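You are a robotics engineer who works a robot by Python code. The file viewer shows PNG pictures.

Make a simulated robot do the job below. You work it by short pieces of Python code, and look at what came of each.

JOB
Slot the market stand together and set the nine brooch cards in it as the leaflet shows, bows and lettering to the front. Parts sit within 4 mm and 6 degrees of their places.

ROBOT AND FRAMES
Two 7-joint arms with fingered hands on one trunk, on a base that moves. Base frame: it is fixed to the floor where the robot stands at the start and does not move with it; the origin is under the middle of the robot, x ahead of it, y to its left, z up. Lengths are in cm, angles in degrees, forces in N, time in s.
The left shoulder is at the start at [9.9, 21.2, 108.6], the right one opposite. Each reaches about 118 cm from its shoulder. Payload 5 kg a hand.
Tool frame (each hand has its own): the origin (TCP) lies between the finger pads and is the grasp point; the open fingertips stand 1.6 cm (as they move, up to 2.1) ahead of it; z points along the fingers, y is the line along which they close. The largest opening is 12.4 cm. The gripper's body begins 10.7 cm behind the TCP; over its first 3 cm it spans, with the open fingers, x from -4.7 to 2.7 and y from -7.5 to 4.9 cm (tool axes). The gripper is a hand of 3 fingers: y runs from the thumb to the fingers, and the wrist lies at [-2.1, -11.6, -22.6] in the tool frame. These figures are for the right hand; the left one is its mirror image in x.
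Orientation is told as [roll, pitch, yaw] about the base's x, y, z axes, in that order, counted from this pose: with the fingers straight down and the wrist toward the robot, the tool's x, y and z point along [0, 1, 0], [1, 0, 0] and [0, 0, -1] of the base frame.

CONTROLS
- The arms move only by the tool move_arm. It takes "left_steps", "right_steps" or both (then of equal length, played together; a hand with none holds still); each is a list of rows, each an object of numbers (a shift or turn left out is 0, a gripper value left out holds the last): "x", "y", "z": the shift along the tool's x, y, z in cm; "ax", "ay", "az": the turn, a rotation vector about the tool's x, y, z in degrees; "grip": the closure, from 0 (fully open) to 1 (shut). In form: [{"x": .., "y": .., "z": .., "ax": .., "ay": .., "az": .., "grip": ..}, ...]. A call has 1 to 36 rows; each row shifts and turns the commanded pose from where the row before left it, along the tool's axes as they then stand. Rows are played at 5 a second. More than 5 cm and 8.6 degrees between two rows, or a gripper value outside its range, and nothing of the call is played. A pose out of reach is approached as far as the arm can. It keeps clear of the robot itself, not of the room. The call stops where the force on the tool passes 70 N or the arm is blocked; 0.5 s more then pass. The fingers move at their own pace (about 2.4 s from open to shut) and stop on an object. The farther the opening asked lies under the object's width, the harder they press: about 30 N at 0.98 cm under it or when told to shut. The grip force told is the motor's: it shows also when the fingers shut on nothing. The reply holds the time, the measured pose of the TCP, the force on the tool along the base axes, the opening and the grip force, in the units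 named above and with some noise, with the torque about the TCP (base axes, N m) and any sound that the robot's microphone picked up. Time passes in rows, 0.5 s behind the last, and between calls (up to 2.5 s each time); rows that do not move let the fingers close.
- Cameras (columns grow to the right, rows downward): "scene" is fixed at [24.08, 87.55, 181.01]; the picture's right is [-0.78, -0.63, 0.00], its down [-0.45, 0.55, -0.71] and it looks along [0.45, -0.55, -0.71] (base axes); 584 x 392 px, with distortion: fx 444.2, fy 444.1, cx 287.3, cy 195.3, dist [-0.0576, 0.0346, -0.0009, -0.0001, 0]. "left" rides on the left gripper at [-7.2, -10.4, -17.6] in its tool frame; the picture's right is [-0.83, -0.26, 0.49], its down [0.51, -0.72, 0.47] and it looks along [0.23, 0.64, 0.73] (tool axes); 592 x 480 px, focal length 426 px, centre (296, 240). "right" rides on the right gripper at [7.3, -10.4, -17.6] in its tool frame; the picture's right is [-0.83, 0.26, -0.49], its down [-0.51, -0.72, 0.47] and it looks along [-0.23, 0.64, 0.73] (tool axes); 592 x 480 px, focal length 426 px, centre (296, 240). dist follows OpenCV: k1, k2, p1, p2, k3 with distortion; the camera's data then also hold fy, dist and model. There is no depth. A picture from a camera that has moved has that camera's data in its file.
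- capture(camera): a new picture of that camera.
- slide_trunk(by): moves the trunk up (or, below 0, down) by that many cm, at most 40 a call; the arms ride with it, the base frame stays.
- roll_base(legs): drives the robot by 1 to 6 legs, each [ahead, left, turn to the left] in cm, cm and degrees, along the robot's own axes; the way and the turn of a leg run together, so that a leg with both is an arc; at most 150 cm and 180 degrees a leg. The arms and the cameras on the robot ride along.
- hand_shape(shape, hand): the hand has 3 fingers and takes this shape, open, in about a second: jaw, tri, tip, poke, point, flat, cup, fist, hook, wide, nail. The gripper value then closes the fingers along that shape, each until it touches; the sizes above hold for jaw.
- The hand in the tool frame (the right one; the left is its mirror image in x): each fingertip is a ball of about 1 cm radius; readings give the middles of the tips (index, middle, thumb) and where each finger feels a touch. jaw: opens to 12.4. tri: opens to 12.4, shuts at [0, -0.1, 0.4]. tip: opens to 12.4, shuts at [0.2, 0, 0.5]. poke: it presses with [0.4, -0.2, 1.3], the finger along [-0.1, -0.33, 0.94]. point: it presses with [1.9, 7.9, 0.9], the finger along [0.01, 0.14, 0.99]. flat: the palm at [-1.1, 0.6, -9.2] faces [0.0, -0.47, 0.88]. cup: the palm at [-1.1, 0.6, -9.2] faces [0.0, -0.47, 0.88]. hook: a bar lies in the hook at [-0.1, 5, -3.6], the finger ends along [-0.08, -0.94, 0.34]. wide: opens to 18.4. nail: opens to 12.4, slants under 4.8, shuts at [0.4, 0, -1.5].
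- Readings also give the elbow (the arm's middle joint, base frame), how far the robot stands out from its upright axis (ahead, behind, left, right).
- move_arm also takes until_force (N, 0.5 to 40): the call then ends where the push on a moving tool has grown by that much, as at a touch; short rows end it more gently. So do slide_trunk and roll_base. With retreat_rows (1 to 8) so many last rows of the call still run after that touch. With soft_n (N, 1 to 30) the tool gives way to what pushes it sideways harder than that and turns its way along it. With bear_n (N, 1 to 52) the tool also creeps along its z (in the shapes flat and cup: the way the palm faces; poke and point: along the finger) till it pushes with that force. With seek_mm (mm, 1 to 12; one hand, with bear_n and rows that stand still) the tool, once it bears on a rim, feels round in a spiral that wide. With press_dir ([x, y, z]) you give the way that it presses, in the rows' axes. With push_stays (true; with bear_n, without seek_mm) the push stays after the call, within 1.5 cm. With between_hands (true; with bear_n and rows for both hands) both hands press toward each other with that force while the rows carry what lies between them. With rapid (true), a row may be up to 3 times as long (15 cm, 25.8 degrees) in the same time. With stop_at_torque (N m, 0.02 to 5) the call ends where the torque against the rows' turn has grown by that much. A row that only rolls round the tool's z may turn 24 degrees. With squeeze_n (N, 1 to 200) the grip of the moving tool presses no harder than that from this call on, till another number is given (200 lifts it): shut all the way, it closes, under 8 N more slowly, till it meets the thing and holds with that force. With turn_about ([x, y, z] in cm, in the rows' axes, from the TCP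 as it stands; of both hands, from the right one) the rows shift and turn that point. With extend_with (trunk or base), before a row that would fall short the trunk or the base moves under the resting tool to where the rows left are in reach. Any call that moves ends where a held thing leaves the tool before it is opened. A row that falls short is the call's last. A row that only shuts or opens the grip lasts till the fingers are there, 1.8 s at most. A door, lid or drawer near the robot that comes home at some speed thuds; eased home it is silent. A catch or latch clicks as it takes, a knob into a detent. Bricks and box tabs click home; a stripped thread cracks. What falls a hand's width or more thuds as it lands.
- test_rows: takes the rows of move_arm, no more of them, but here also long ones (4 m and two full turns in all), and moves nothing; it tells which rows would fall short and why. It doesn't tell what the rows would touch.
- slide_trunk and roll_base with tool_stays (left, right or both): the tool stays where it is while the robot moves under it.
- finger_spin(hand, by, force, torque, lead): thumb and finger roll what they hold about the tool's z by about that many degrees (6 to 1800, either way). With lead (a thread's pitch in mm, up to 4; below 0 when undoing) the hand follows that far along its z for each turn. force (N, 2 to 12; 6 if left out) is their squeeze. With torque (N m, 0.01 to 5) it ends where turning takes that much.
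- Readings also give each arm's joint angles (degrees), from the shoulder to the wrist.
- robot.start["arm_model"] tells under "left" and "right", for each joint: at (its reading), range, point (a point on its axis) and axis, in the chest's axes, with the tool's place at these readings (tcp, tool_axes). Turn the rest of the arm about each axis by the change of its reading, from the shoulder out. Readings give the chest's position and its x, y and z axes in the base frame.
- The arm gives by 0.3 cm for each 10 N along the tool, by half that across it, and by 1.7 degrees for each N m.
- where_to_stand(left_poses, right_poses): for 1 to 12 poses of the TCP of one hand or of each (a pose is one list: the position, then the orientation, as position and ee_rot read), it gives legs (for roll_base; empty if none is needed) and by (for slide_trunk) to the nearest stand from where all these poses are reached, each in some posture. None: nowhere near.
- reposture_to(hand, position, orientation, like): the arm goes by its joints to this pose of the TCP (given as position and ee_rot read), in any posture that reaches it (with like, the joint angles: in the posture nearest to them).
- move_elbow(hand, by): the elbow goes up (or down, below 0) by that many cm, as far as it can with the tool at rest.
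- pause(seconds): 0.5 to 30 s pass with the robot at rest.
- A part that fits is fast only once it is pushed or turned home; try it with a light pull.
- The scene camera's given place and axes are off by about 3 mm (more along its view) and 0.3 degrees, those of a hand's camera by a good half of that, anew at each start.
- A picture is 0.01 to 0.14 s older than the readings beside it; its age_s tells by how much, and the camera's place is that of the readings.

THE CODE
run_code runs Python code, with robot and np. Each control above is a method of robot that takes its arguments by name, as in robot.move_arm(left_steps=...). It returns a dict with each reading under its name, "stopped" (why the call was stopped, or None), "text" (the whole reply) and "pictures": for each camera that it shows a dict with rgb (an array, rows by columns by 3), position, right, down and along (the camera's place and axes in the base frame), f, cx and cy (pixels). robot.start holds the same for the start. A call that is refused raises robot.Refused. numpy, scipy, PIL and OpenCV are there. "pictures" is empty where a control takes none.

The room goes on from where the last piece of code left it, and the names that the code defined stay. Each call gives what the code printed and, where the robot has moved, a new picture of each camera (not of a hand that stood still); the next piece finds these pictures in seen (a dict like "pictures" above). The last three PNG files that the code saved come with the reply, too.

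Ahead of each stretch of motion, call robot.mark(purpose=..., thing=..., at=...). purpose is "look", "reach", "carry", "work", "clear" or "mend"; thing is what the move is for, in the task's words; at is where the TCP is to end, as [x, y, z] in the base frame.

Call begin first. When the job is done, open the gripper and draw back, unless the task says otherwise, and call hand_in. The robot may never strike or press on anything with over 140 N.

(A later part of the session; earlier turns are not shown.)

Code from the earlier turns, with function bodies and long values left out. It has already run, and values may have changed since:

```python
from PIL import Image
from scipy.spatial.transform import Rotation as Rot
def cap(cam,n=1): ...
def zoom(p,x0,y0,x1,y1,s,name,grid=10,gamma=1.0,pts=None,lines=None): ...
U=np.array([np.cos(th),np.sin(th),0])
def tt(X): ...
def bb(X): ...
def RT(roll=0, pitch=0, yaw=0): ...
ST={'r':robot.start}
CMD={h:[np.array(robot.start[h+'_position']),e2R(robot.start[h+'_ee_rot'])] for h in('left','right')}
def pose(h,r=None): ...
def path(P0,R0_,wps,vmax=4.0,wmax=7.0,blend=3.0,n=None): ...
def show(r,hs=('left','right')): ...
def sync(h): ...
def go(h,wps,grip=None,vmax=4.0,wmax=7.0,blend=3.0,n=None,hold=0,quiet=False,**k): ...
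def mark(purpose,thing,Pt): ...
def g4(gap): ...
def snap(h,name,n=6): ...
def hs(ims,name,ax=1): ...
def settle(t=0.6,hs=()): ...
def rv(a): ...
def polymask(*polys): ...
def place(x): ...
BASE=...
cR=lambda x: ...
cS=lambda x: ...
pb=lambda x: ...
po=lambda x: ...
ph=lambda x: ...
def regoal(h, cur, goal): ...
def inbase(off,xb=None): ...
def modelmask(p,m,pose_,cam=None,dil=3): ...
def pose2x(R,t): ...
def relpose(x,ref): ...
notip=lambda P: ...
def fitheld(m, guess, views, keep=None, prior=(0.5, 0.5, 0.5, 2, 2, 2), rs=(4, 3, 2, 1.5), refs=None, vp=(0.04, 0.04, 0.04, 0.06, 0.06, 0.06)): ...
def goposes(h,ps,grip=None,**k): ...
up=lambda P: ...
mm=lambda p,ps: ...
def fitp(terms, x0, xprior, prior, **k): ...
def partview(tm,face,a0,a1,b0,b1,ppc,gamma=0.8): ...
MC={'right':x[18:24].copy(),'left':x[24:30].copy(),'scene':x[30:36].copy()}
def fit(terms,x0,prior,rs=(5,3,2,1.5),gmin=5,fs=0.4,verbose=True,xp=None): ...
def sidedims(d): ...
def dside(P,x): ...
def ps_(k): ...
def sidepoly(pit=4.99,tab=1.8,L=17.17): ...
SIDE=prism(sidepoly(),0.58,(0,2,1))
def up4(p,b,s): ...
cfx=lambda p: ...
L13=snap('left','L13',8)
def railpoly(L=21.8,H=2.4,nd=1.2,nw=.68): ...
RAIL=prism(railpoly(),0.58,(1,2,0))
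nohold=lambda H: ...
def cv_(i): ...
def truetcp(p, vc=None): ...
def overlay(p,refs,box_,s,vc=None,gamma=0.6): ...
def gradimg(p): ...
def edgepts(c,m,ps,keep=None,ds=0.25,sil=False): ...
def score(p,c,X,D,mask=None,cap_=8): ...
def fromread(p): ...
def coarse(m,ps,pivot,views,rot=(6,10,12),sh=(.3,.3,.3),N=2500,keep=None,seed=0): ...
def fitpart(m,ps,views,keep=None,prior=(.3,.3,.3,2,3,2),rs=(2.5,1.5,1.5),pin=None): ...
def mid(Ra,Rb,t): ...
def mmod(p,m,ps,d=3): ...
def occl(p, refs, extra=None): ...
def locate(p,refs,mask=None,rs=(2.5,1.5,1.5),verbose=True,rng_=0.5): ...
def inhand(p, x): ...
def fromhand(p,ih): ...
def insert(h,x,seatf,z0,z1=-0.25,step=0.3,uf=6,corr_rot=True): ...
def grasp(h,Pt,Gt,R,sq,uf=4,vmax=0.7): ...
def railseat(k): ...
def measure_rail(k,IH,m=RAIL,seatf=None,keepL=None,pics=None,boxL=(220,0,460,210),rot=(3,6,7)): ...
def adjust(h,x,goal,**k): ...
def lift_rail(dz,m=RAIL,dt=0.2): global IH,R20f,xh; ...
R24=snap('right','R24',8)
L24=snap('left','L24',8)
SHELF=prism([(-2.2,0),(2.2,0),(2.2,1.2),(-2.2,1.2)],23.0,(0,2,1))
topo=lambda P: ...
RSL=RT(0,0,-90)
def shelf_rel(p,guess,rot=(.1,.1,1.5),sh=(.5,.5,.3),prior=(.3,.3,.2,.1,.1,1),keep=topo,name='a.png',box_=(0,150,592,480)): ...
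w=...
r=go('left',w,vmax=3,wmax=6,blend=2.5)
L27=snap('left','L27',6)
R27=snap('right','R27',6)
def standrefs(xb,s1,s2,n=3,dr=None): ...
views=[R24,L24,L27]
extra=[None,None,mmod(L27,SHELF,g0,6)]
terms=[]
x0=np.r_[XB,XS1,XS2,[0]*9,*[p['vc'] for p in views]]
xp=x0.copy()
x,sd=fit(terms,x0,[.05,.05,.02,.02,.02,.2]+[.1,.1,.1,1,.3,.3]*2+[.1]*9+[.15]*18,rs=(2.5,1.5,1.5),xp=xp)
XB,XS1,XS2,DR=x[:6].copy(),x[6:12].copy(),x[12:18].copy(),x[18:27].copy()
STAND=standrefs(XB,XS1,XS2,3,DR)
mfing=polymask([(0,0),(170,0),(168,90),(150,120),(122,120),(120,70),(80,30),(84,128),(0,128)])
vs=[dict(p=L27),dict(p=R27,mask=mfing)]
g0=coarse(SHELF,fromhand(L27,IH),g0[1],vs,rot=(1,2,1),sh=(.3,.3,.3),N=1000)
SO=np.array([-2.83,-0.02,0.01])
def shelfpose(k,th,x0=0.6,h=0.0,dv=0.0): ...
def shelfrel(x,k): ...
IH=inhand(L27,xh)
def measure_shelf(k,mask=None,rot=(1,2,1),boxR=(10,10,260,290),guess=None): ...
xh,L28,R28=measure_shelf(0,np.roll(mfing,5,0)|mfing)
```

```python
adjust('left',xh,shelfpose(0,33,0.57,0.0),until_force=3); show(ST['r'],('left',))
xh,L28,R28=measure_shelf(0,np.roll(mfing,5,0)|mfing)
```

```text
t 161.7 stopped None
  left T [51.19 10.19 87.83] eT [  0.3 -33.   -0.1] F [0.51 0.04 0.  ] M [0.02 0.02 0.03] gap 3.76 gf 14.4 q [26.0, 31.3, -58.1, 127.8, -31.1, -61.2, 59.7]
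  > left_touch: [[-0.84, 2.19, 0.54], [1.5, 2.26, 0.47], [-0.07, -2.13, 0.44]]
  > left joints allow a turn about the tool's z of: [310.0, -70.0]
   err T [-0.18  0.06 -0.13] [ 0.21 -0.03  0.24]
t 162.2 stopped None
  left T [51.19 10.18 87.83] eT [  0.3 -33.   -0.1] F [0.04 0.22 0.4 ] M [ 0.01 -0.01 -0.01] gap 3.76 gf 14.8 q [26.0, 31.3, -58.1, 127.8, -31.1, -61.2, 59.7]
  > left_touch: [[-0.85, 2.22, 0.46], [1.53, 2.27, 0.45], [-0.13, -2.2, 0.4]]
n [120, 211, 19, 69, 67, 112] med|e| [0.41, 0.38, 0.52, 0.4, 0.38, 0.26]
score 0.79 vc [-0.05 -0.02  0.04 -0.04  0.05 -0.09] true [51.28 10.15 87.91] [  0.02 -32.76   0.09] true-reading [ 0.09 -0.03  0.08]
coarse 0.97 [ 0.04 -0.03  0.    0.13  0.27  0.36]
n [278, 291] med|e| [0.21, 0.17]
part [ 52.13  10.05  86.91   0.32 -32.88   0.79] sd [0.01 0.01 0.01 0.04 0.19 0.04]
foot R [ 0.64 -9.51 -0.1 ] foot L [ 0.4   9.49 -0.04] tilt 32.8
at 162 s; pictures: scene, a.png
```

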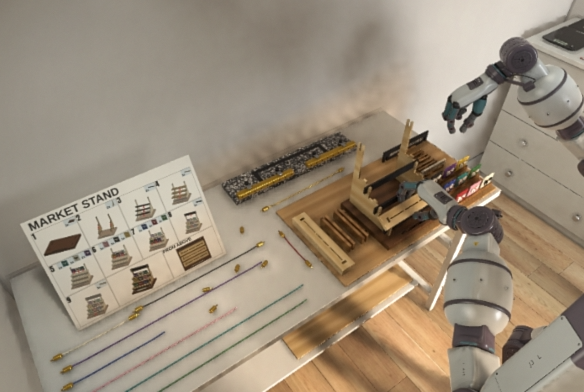

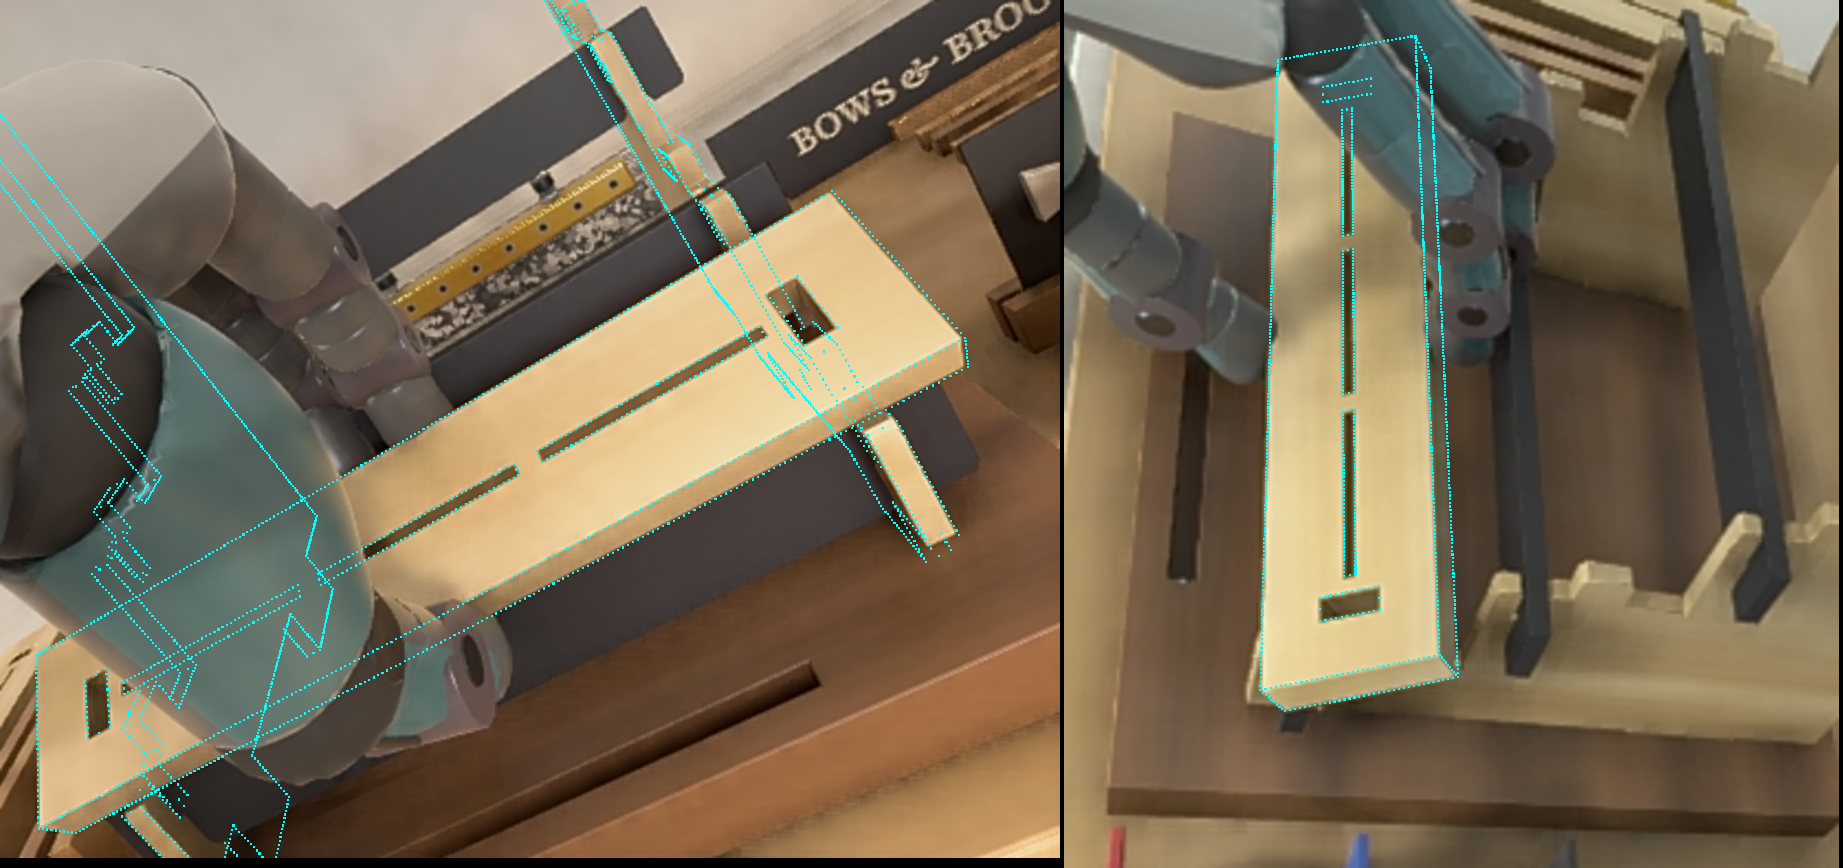

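```python
adjust('left',xh,shelfpose(0,32.5,0.6,-0.05),until_force=3)
xh,L28,R28=measure_shelf(0,np.roll(mfing,5,0)|mfing); f=shelfrel(xh,0)
if all(0.42<q_[0]<0.74 for q_ in f) and abs(f[0][1]+9.5)<0.12:
    mark('clear','first shelf',tt(pose('left')[0]))
    r=robot.move_arm(left_steps=[{'grip':g4(4.9)}]); show(r,('left',)); settle(0.5)
    L29=snap('left','L29',4); R29=snap('right','R29',4)
    hs([up4(L29,(110,90,592,480),2.2),up4(R29,(10,10,260,290),3.1)],'b.png')
```

```text
t 162.9 stopped None
  left T [51.52 10.2  87.86] eT [ -0.3 -32.8  -0.8] F [-2.13 -0.18  0.1 ] M [ 0.02 -0.09  0.04] gap 3.79 gf 14.1 q [26.4, 31.8, -58.0, 127.8, -29.7, -60.3, 59.6]
  > left_touch: [[-0.92, 2.2, 0.49], [1.46, 2.7, 0.49], [-0.1, -2.2, 0.43]]
  > left joints allow a turn about the tool's z of: [130.0, -80.0]
   err T [0.24 0.01 0.01] [-0.31 -0.1  -0.29]
n [117, 212, 22, 71, 66, 110] med|e| [0.49, 0.24, 0.41, 0.32, 0.36, 0.26]
score 0.78 vc [-0.06 -0.1  -0.02  0.01  0.04 -0.09] true [51.39 10.13 87.9 ] [ -0.47 -32.64  -0.65] true-reading [-0.11 -0.07  0.04]
coarse 0.97 [-0.04 -0.01  0.03  0.44 -0.06  0.98]
n [282, 291] med|e| [0.26, 0.23]
part [ 52.21  10.03  86.9    0.26 -32.96   0.45] sd [0.01 0.01 0.01 0.05 0.2  0.05]
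foot R [ 0.66 -9.52 -0.13] foot L [ 0.53  9.48 -0.05] tilt 32.9
foot R [ 0.66 -9.52 -0.13] foot L [ 0.53  9.48 -0.05] tilt 32.9
t 164.9 stopped None
  left T [51.44 10.23 87.89] eT [ -0.3 -32.9  -0.7] F [-3.72  0.31  0.3 ] M [-0.03 -0.04  0.05] gap 4.9 gf 0.0 q [26.2, 31.8, -58.0, 127.9, -29.9, -60.3, 59.6]
  > left_touch: [-, [1.4, 4.53, 0.81], -]
  > left joints allow a turn about the tool's z of: [130.0, -80.0]
at 166 s; pictures: scene, left, a.png, b.png
```

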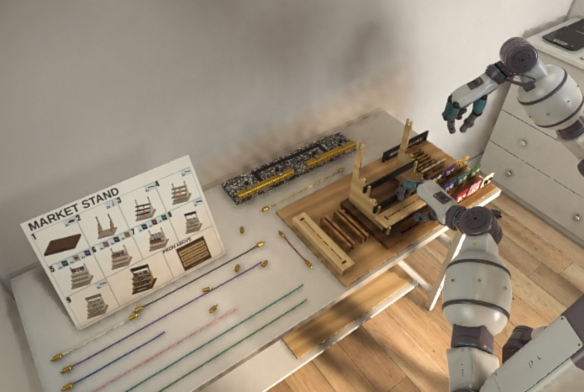

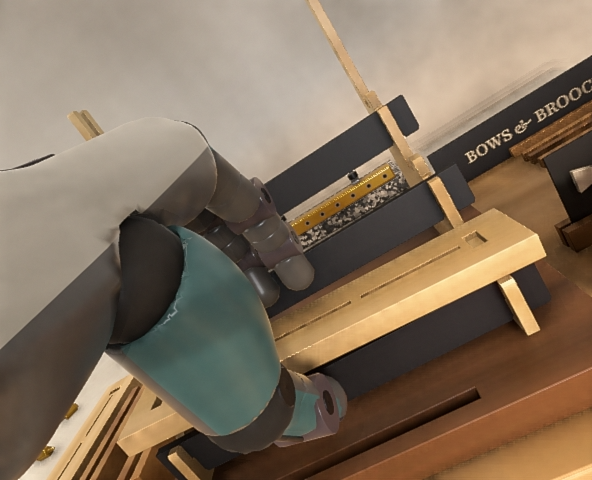

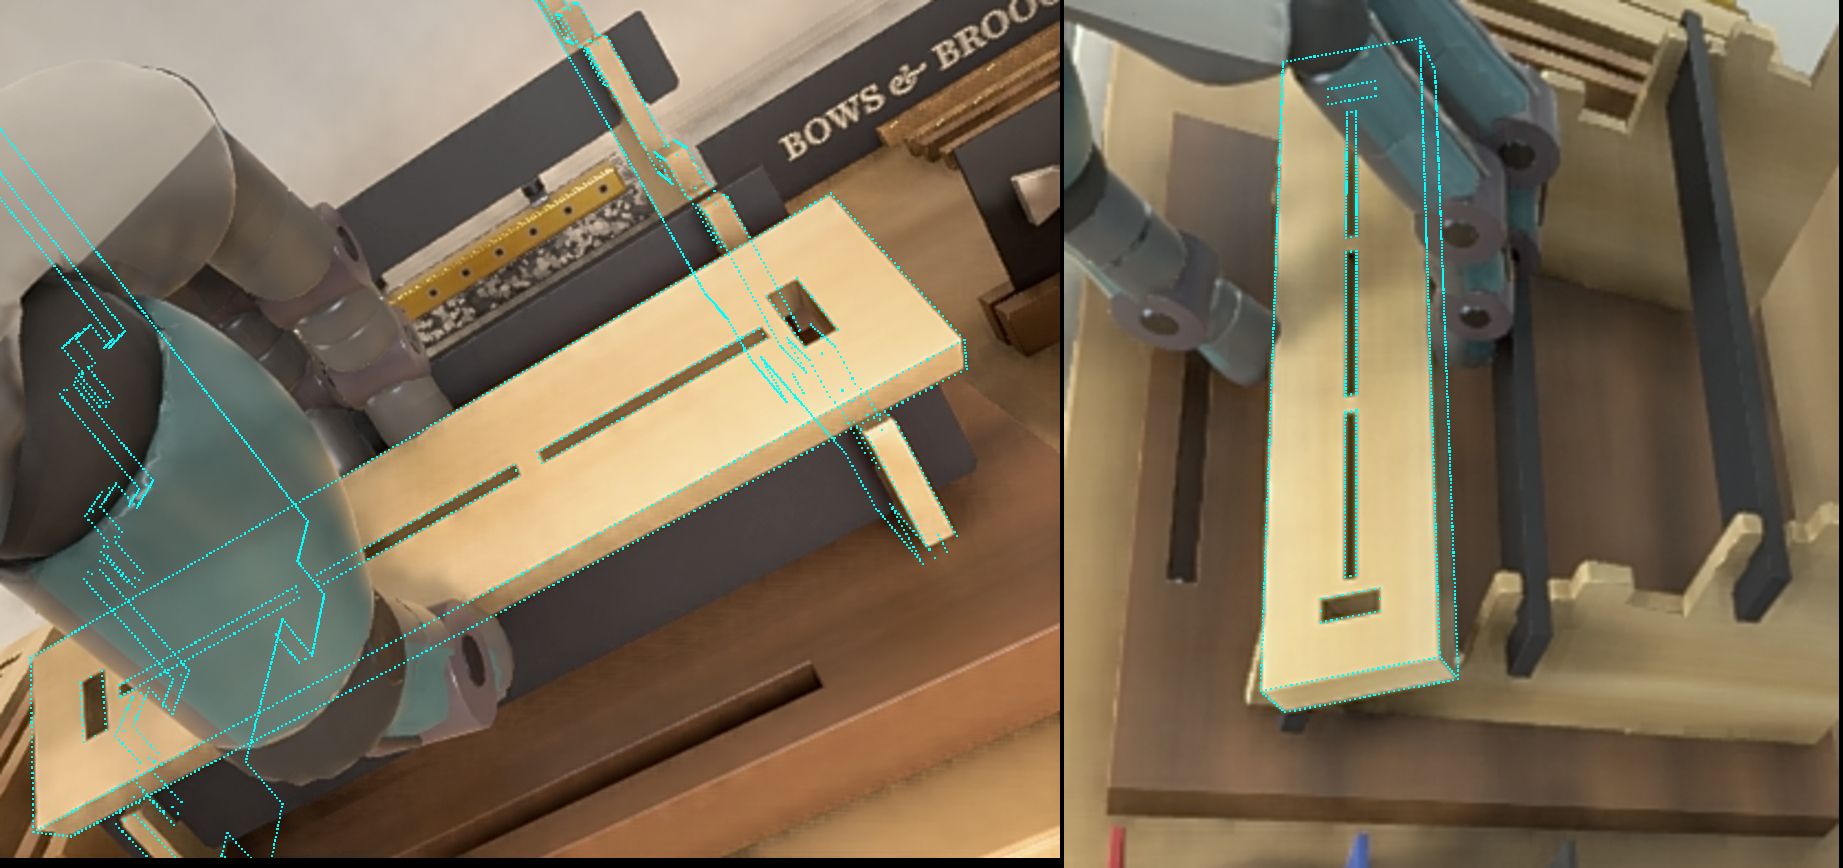

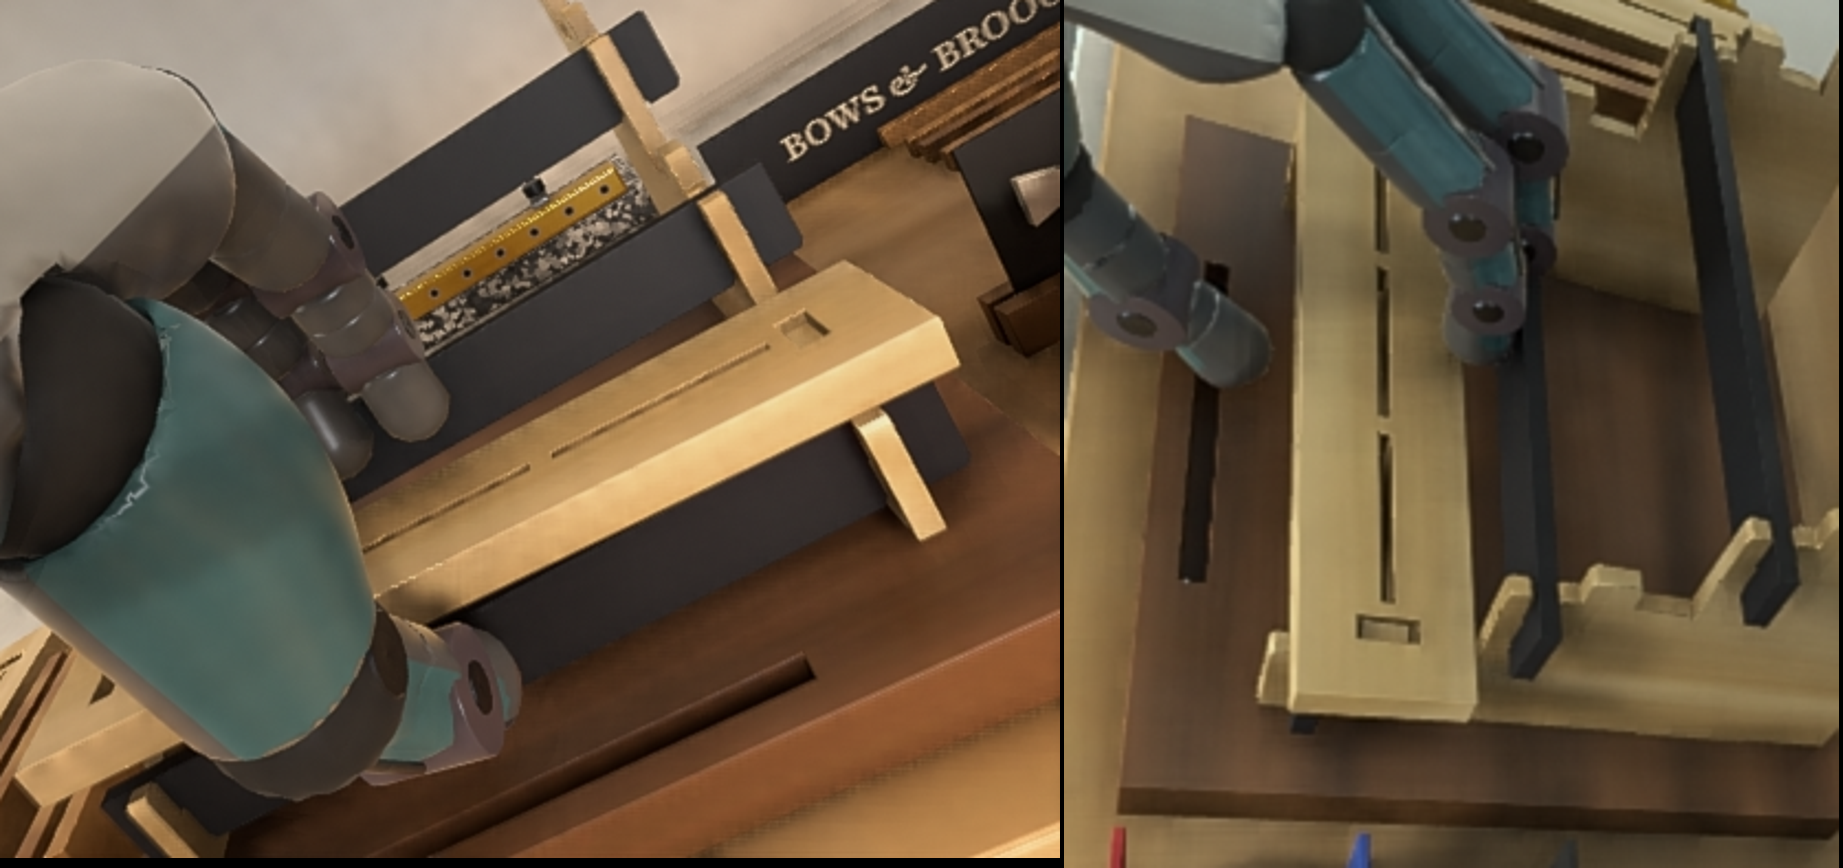

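```python
sync('left'); P0,R0_=CMD['left']
mark('reach','second shelf',[59.1,37.7,83.4])
w=[(P0+bb([-1.0,0,0.5]),R0_),(P0+bb([-3.5,0.5,4.5]),R0_),(bb([48.5,25,94.5]),RT(0,-20,-20)),(bb([54,36,94]),RT(0,-3,-72)),(bb([59.1,36.8,90]),RSL),(bb([59.1,36.8,86.8]),RSL)]
n=len(path(*CMD['left'],w,3.5,7,2.5))
r=go('left',w,vmax=3.5,wmax=7,blend=2.5,grip=[g4(4.9)]*6+[g4(5.4)]*(n-6)); print(tt(r['left_elbow']))
settle(0.6,('left',))
L30=snap('left','L30',6); L30['hm']=L13['hm']; R30=snap('right','R30',8); R30['vc']=R24['vc']
zoom(R30,10,0,330,290,4.5,'b.png',grid=0,gamma=0.75)
```

```text
t 170.0 stopped None
  left T [59.25 36.74 86.63] eT [ -0.2   0.1 -89.9] F [-0.41 -0.01 -0.3 ] M [ 0.02 -0.01 -0.03] gap 5.2 gf 0.2 q [75.6, 45.7, -74.4, 83.4, 106.8, -70.9, -78.2]
  > left joints allow a turn about the tool's z of: [120.0, -220.0]
   err T [ 0.15 -0.06 -0.17] [0.1 0.2 0.1]
[ 19.48  60.58 117.05]
t 170.6 stopped None
  left T [59.23 36.73 86.64] eT [ -0.2   0.2 -89.9] F [0.81 0.43 0.  ] M [ 0.01  0.01 -0.02] gap 5.2 gf 0.2 q [75.6, 45.8, -74.4, 83.5, 106.8, -70.9, -78.2]
at 171 s; pictures: scene, left, b.png
```

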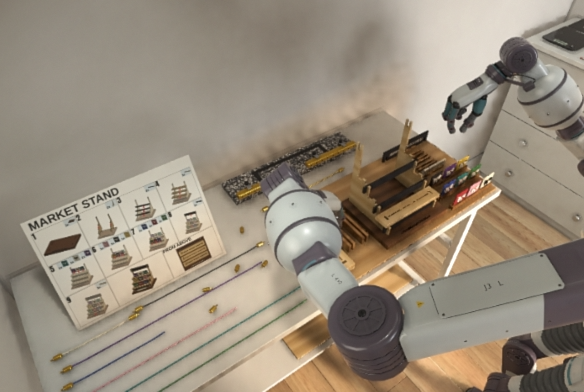

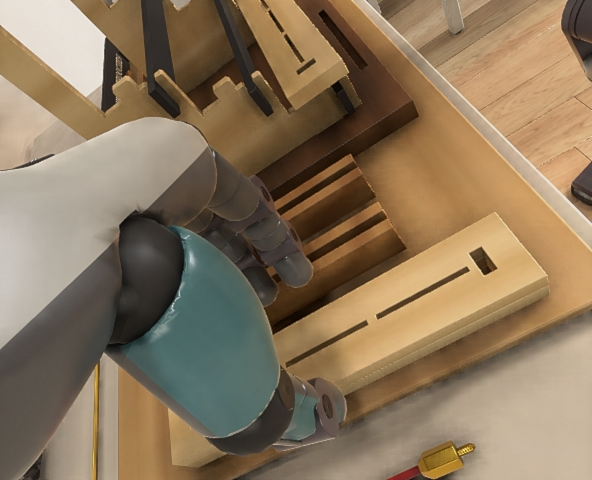

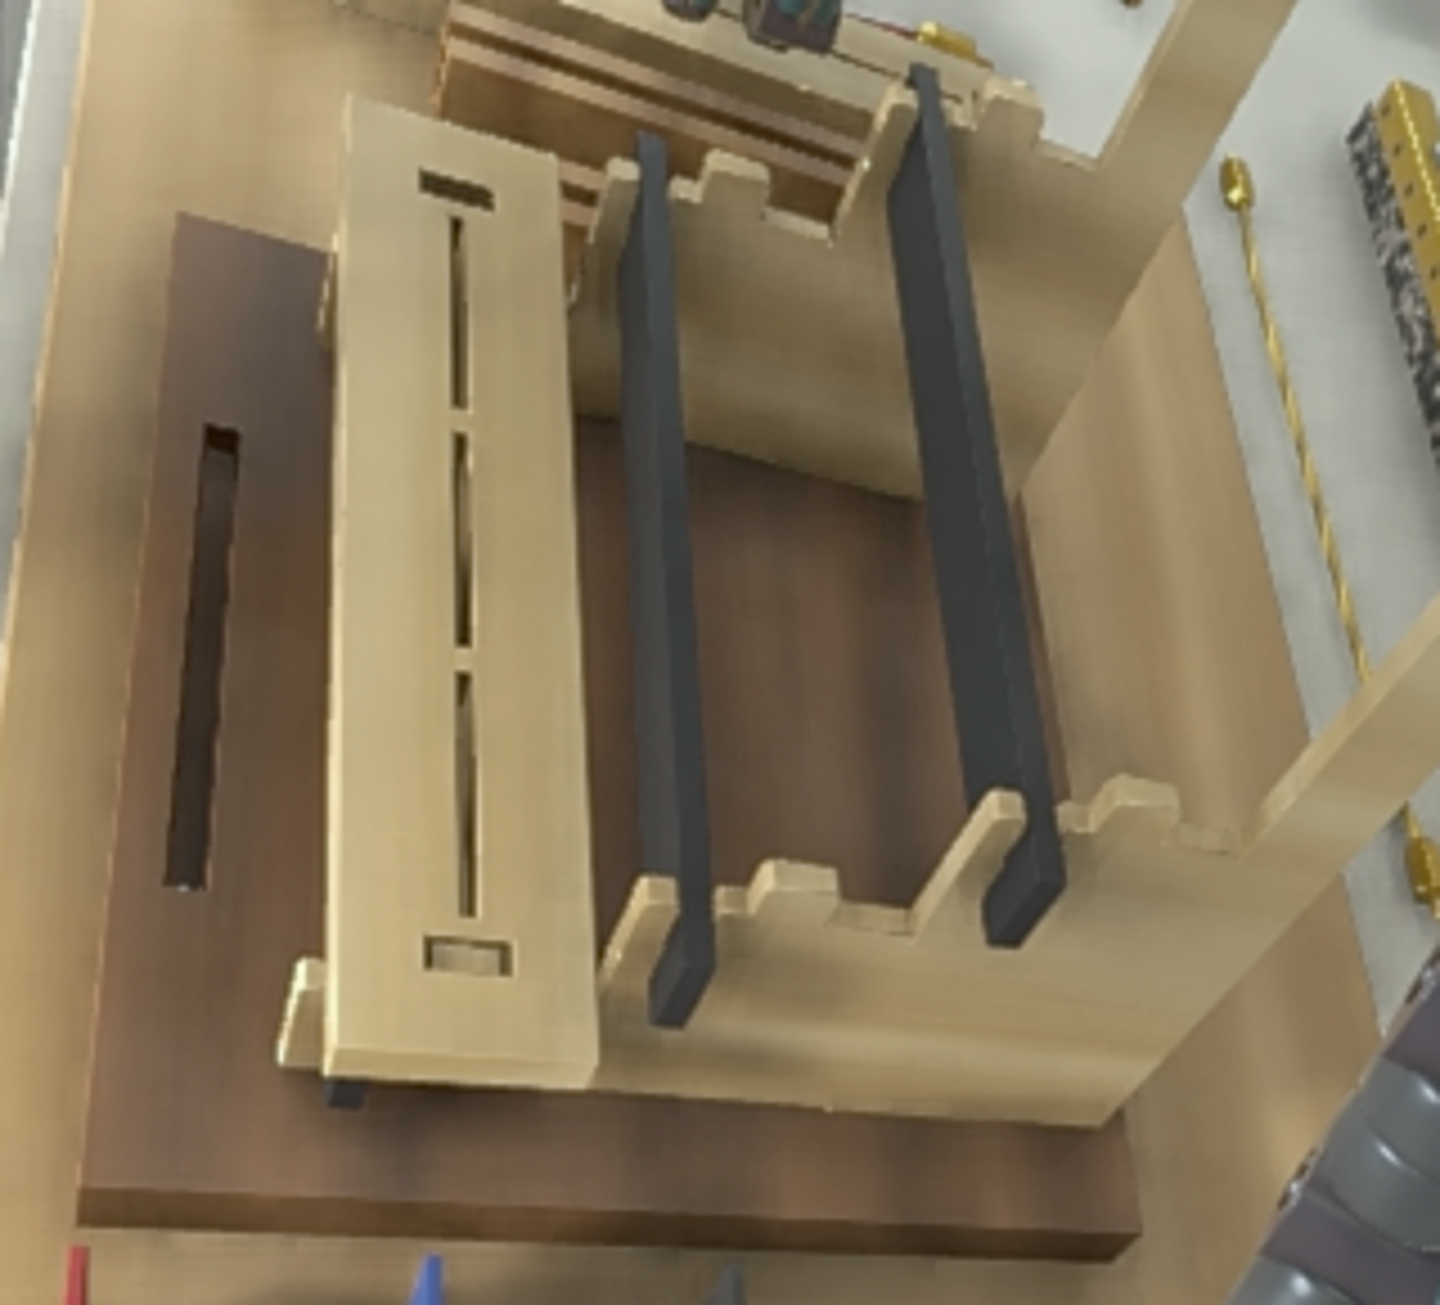

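```python
def restand(views,extra=None,shelves=(),fixvc=(),pr=.3):
    global XB,XS1,XS2,DR,STAND
    refs=standrefs(XB,XS1,XS2,3,DR); terms=[]
    for i,p in enumerate(views):
        p['sq']=True; p.pop('g0.7',None); ex=np.zeros((480,592),np.uint8)
        if extra and extra[i] is not None: ex=ex|extra[i]
        for s_ in shelves: ex=ex|mmod(p,SHELF,s_,4)
        ms=occl(p,refs,ex)
        for j,(m,ps,k) in enumerate(refs):
            f=[ps_(0),ps_(6),ps_(12)][j] if j<3 else (lambda x,k=j-3:inbase([-1.88+4.99*k+x[18+3*k],x[19+3*k],2.95+3.98*k+x[20+3*k]],x[:6]))
            terms.append(dict(p=p,m=m,pose=f,cam=lambda x,i=i,h=p['hand']:MC[h]+x[27+6*i:33+6*i],keep=k,mask=ms[j]))
    x0=np.r_[XB,XS1,XS2,DR,*[p['vc'] for p in views]]
    x,sd=fit(terms,x0,[pr,pr,.01,.01,.01,.5]+[pr,pr,.05,.5,.1,.5]*2+[.06]*9+sum([[.005 if i in fixvc else .12]*6 for i in range(len(views))],[]),rs=(2.5,1.5,1.5))
    print(x[:18].reshape(-1,6),x[18:27]); print(relpose(x[6:12],inbase([-2.83,-9.5,0],x[:6])),relpose(x[12:18],inbase([-2.83,9.5,0],x[:6])))
    XB,XS1,XS2,DR=x[:6].copy(),x[6:12].copy(),x[12:18].copy(),x[18:27].copy(); STAND=standrefs(XB,XS1,XS2,3,DR)
    for i,p in enumerate(views): p['vc']=x[27+6*i:33+6*i].copy()
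def shiftstand(p,mask=None):
    global XB,XS1,XS2,STAND
    ps=coarse(BASE,place(XB),XB[:3]+[4.6,0,0],[dict(p=p,mask=mask)],rot=(.01,.01,1.5),sh=(.6,.4,.01),N=800)
    R0_,t0=place(XB); dR=ps[0]@R0_.T
    mv=lambda x:np.array(pose2x(dR@place(x)[0],dR@(x[:3]-t0)+ps[1]))
    XB,XS1,XS2=mv(XB),mv(XS1),mv(XS2); STAND=standrefs(XB,XS1,XS2,3,DR)
shiftstand(R30)
locate(L30,STAND,mask=mmod(L30,SHELF,shelfpose(0,0,.39),6))
restand([R30,L30],shelves=[shelfpose(0,0,.39,.4)],fixvc=(0,))
g0=coarse(SHELF,shelfpose(0,0,.39,.4),shelfpose(0,0,.39,.4)[1],[dict(p=R30),dict(p=L30)],rot=(3.5,8,1.5),sh=(.3,.3,.6),N=3000)
xs1,tms=fitpart(SHELF,g0,[dict(p=R30),dict(p=L30)],prior=(.3,.3,.3,1,3,1),rs=(2,1.5)); shelfrel(xs1,0)
hs([overlay(L30,[(SHELF,place(xs1),None)],(220,0,420,140),5,L30['vc'],0.8),up4(L29,(100,360,230,480),6)],'a.png')
```

```text
coarse 0.69 [ 0.28 -0.01  0.01  0.    0.   -0.02]
n [221, 60, 204, 1, 164, 132] med|e| [0.19, 0.3, 0.35, 0.56, 0.45, 0.27]
score 0.78 vc [-0.01 -0.13 -0.05 -0.16 -0.04 -0.2 ] true [59.14 36.89 86.79] [ -0.27   0.39 -89.7 ] true-reading [-0.09  0.16  0.15]
n [295, 364, 210, 7, 226, 216, 220, 57, 215, 0, 165, 133] med|e| [0.27, 0.24, 0.22, 0.18, 0.23, 0.23, 0.17, 0.3, 0.25, None, 0.15, 0.25]
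[[52.86 10.06 82.79 -0.11 -0.08 -0.12]
 [50.01  0.5  82.83  0.06  0.13  0.18]
 [50.05 19.53 82.82  0.05  0.14 -0.25]] [ 0.14 -0.09  0.    0.06 -0.   -0.01  0.06 -0.11 -0.01]
(array([-0.01, -0.07,  0.03]), array([0.17, 0.21, 0.3 ])) (array([ 0.  , -0.04,  0.05]), array([ 0.16,  0.22, -0.13]))
coarse 0.96 [-0.21 -0.06  0.14  2.78 -0.69  1.12]
n [484, 285] med|e| [0.26, 0.16]
part [52.45 10.04 86.32  2.9  -1.13  1.24] sd [0.01 0.02 0.02 0.11 0.41 0.04]
foot R [ 0.45 -9.55 -0.01] foot L [-0.    9.42  0.98] tilt 1.0
at 171 s; pictures: a.png
```

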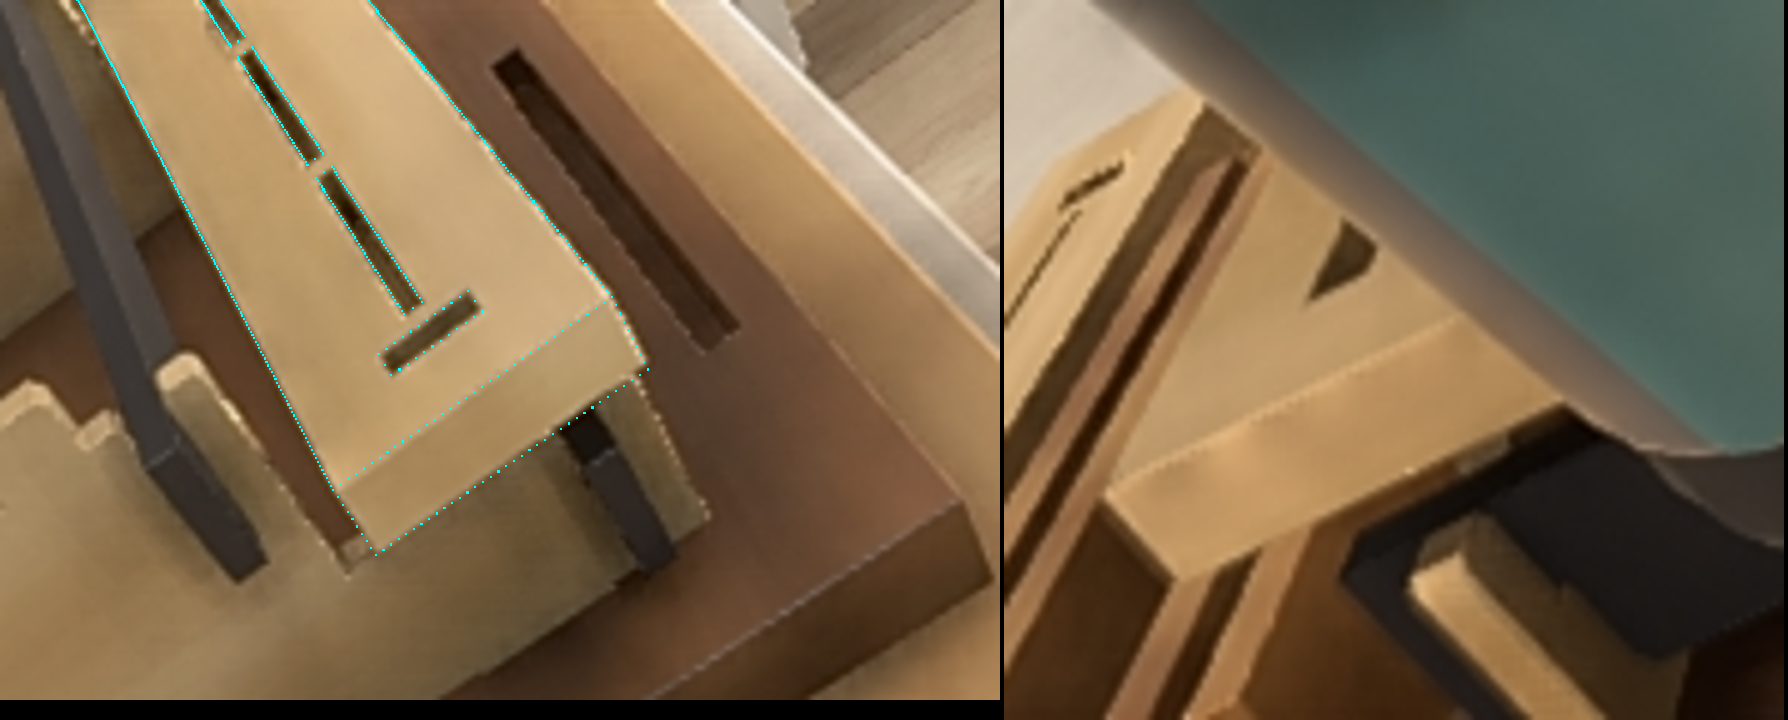

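```python
sync('left'); P0,R0_=CMD['left']
mark('mend','first shelf, left end',[48,22.7,88.1])
w=[(bb([56,35,90.5]),RSL),(bb([46.8,25,90]),RSL),(bb([46.8,22.7,88.0]),RSL)]
r=go('left',w,vmax=3,blend=2); settle(0.5,('left',)); print(ST['r']['left_fingertips'])
L31=snap('left','L31',4); L31['hm']=L13['hm']
Pt,Rt=locate(L31,STAND+[(SHELF,place(xs1),None)])
tip=tt(Pt+Rt@np.array(ST['r']['left_fingertips'][1])); print('middle tip',tip,'shelf front at',place(xs1)[1]+place(xs1)[0]@[-2.2,tip[1]-10.04,0.8])
```

```text
t 173.0 stopped None
  left T [46.61 22.73 88.02] eT [  0.1   0.  -90.2] F [ 0.2   0.78 -0.6 ] M [ 0.01 -0.02  0.02] gap 5.2 gf 0.0 q [72.8, 50.9, -79.2, 111.4, 95.8, -59.6, -55.9]
  > left joints allow a turn about the tool's z of: [160.0, -140.0]
   err T [-0.19  0.03  0.02] [-0.  -0.1 -0.2]
t 173.5 stopped None
  left T [46.61 22.72 88.  ] eT [  0.1  -0.1 -90.2] F [-0.37  0.21  0.2 ] M [0.02 0.01 0.03] gap 5.2 gf 0.1 q [72.7, 50.9, -79.2, 111.4, 95.9, -59.6, -55.9]
[[-0.88, 3.64, 0.54], [1.48, 3.74, 0.52], [0.0, -3.74, 0.42]]
n [82, 0, 19, 0, 0, 0, 0] med|e| [0.13, None, 0.66, None, None, None, None]
score 0.66 vc [ 0.07  0.14 -0.17 -0.06 -0.04 -0.04] true [46.73 22.88 88.24] [  0.11   0.05 -90.28] true-reading [0.12 0.16 0.24]
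middle tip [48.19 19.13 87.72] shelf front at [50.04 19.03 87.53]
at 173 s; pictures: scene, left
```

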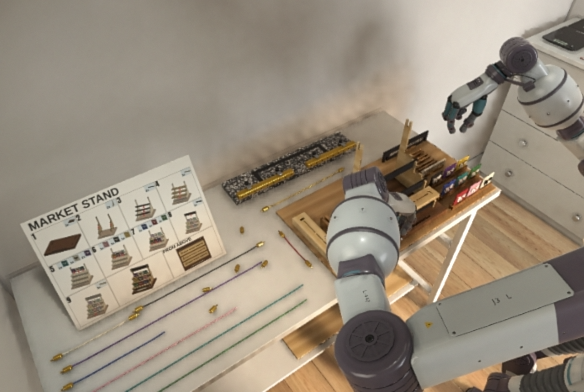

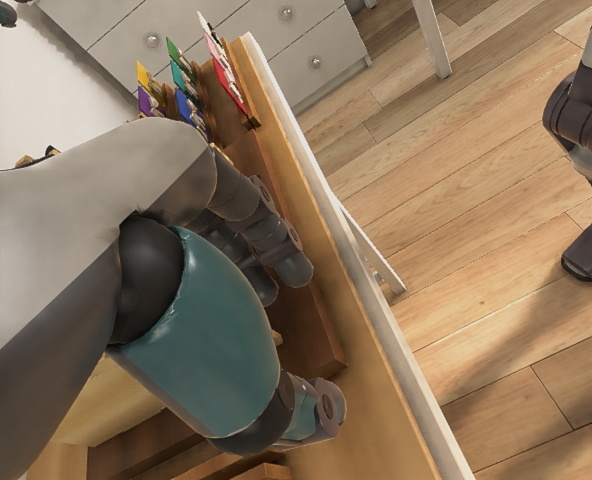

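```python
def shelfcheck(k,guess,mask=None,rot=(3.5,4,1.5),sh=(.3,.2,.6),name='a.png',box_=(10,0,260,290)):
    p=snap('right','tmpR',5); p['vc']=R24['vc']
    g0=coarse(SHELF,guess,guess[1],[dict(p=p,mask=mask)],rot=rot,sh=sh,N=2000)
    xs,tms=fitpart(SHELF,g0,[dict(p=p,mask=mask)],prior=(.3,.3,.3,1,3,1),rs=(2,1.5)); f=shelfrel(xs,k)
    hs([up4(p,box_,3.2),overlay(p,[(SHELF,place(xs),None)],box_,3.2,p['vc'],0.8)],name); return xs,f
sync('left'); P0,R0_=CMD['left']
r=goposes('left',[(P0+U*d,R0_) for d in(0.3,0.6,0.8,0.9,1.0,1.1,1.2)],until_force=2.5)
xs1,f=shelfcheck(0,shelfpose(0,0,.3,.3))
```

```text
t 175.2 stopped None
  left T [47.97 22.6  88.15] eT [  0.1  -0.1 -90.2] F [-0.15  0.17  0.2 ] M [0.   0.   0.02] gap 5.2 gf 0.1 q [73.0, 49.8, -78.9, 109.7, 96.4, -60.2, -56.5]
  > left joints allow a turn about the tool's z of: [150.0, -140.0]
coarse 0.95 [ 0.2  -0.15 -0.15 -0.09 -4.   -0.36]
n [483] med|e| [0.24]
part [52.69  9.88 85.99 -0.49 -3.44 -0.33] sd [0.01 0.06 0.07 0.17 0.48 0.04]
foot R [ 0.43 -9.67  0.13] foot L [0.5  9.33 0.01] tilt 3.4
at 175 s; pictures: scene, left, a.png
```

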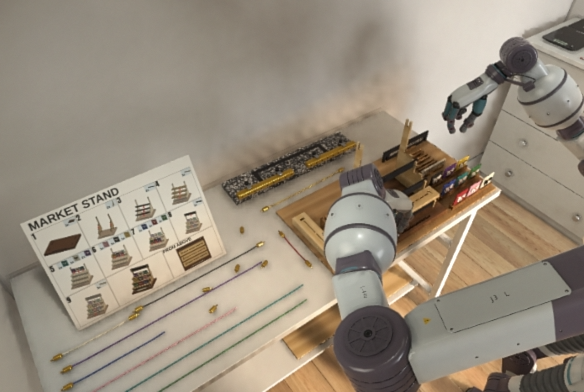

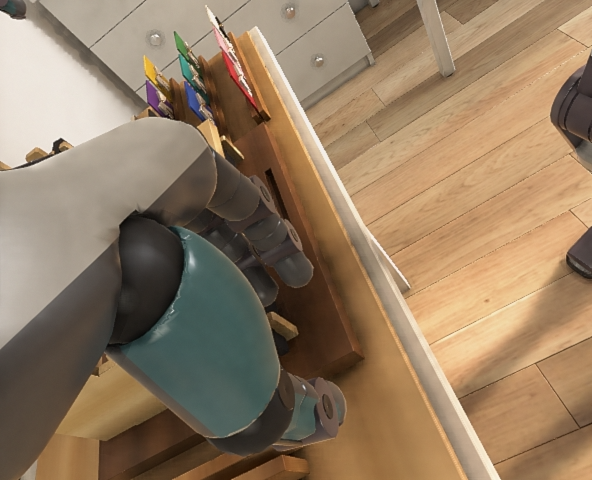

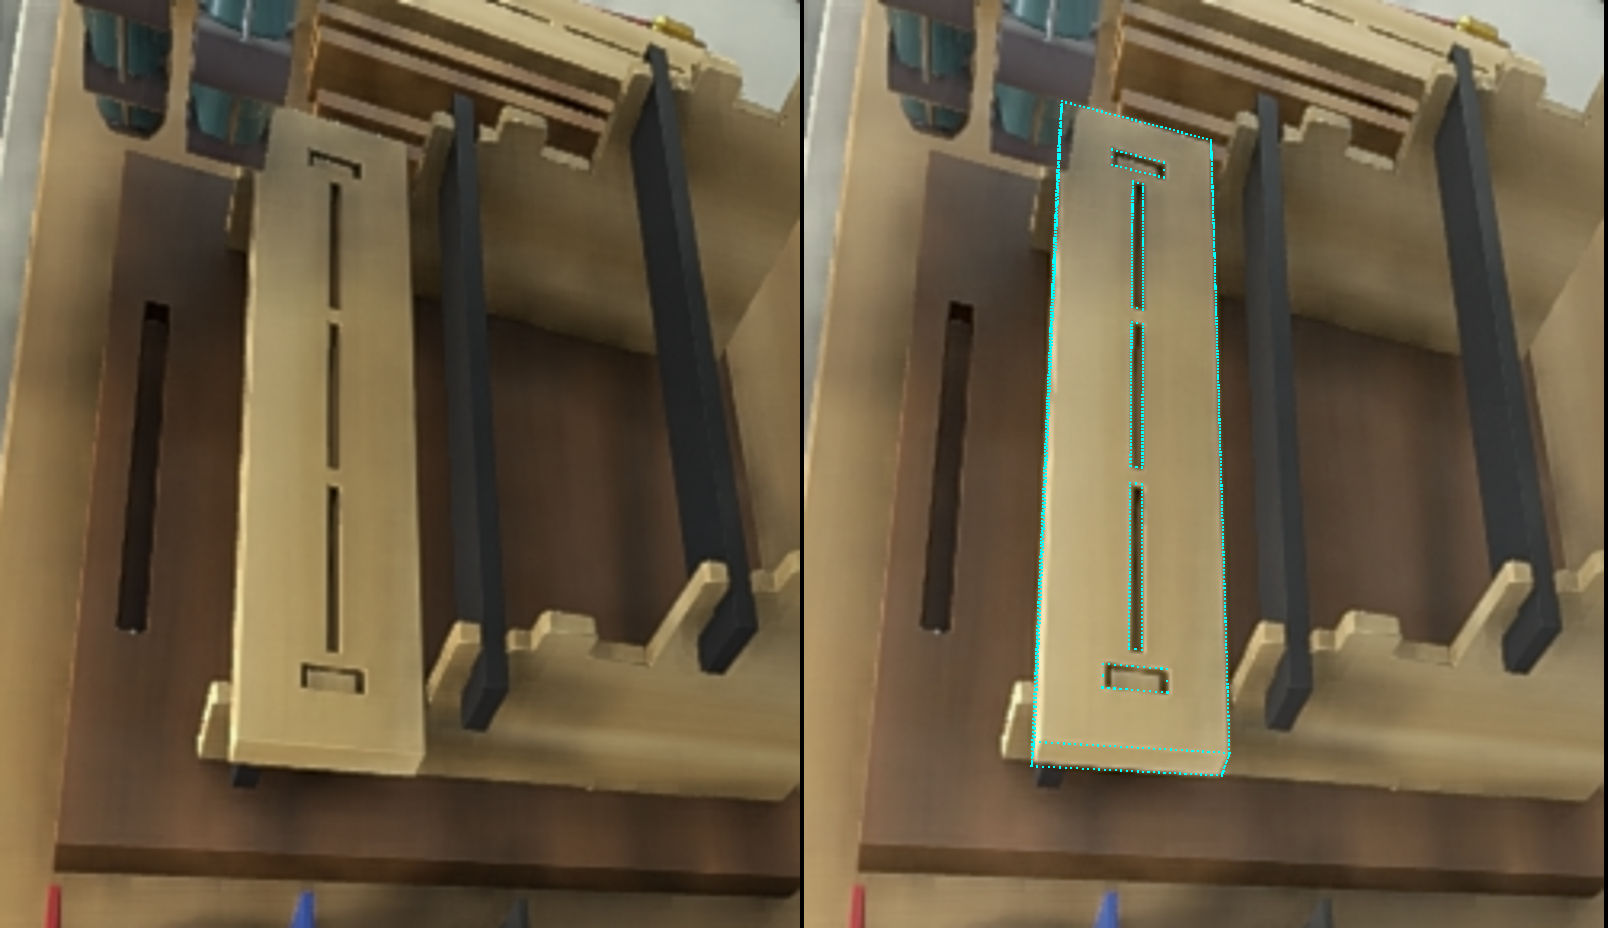

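```python
import inspect
Sx=cap('scene',4); Lx=cap('left',4); Rx_=cap('right',4)
Image.fromarray(Sx['rgb']).resize((1168,784),Image.BICUBIC).save('a.png')
Image.fromarray(Lx['rgb']).resize((1184,960),Image.BICUBIC).save('b.png')
Image.fromarray(Rx_['rgb']).resize((1184,960),Image.BICUBIC).save('c.png')
show(ST['r'])
print(ST['r']['text'])
print(CMD, XB, xs1)
print(SHELF.keys(), len(SHELF['E']))
```

```text
t 175.2 stopped None
  left T [47.97 22.6  88.15] eT [  0.1  -0.1 -90.2] F [-0.15  0.17  0.2 ] M [0.   0.   0.02] gap 5.2 gf 0.1 q [73.0, 49.8, -78.9, 109.7, 96.4, -60.2, -56.5]
  right T [ 58.75 -13.72 100.95] eT [-0.1  0.1 59.9] F [ 0.08 -0.29 -0.2 ] M [0.01 0.02 0.03] gap 1.34 gf 0.0 q [23.7, 35.0, 6.6, 127.7, 60.2, -96.5, -17.1]
  > left joints allow a turn about the tool's z of: [150.0, -140.0]
time_s: 175.2
left_position: [52.28, 8.87, 88.15]
left_ee_rot: [0.1, -0.1, -105.8]
left_wrist_force: [-0.1, 0.2, 0.2]
left_moment: [0.0, 0.0, 0.02]
left_finger_gap: 5.2
left_grasp_force: 0.1
left_shape: jaw
left_fingertips: [[-0.88, 3.64, 0.54], [1.48, 3.74, 0.52], [0.0, -3.74, 0.42]]
left_joint angles: [73.0, 49.8, -78.9, 109.7, 96.4, -60.2, -56.5]
left_elbow: [32.38, 55.3, 117.0]
right_position: [52.9, -29.01, 100.95]
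right_ee_rot: [-0.1, 0.1, 44.3]
right_wrist_force: [0.0, -0.3, -0.2]
right_moment: [0.02, 0.02, 0.03]
right_finger_gap: 1.34
right_grasp_force: 0.0
right_shape: tip
right_fingertips: [[0.23, 1.58, 0.53], [-1.21, -0.39, -5.68], [-0.04, -1.66, 0.41]]
right_joint angles: [23.7, 35.0, 6.6, 127.7, 60.2, -96.5, -17.1]
right_elbow: [12.98, -48.81, 96.21]
left joints allow a turn about the tool's z of: [150.0, -140.0]
trunk travel left (down, up): [-52.4, 3.9]
robot x, y, heading: [-0.1, 0.03, 0.1]
stands out: [64.3, 26.0, 63.9, 57.9]
chest position: [1.56, -0.04, 134.72]
chest axes: [[0.9646, 0.0, -0.2639], [0.0, 1.0, 0.0], [0.2639, 0.0, 0.9646]]
{'left': [array([52.16,  9.03, 88.  ]), array([[ 0.96, -0.27,  0.  ],
       [-0.27, -0.96, -0.  ],
       [ 0.  ,  0.  , -1.  ]])], 'right': [array([ 53.06, -29.35, 101.  ]), array([[-0.7 ,  0.71,  0.  ],
       [ 0.71,  0.7 ,  0.  ],
       [ 0.  ,  0.  , -1.  ]])]} [52.86 10.06 82.79 -0.11 -0.08 -0.12] [52.69  9.88 85.99 -0.49 -3.44 -0.33]
dict_keys(['E', 'poly', 't', 'axes']) 32
at 175 s; pictures: a.png, b.png, c.png
```

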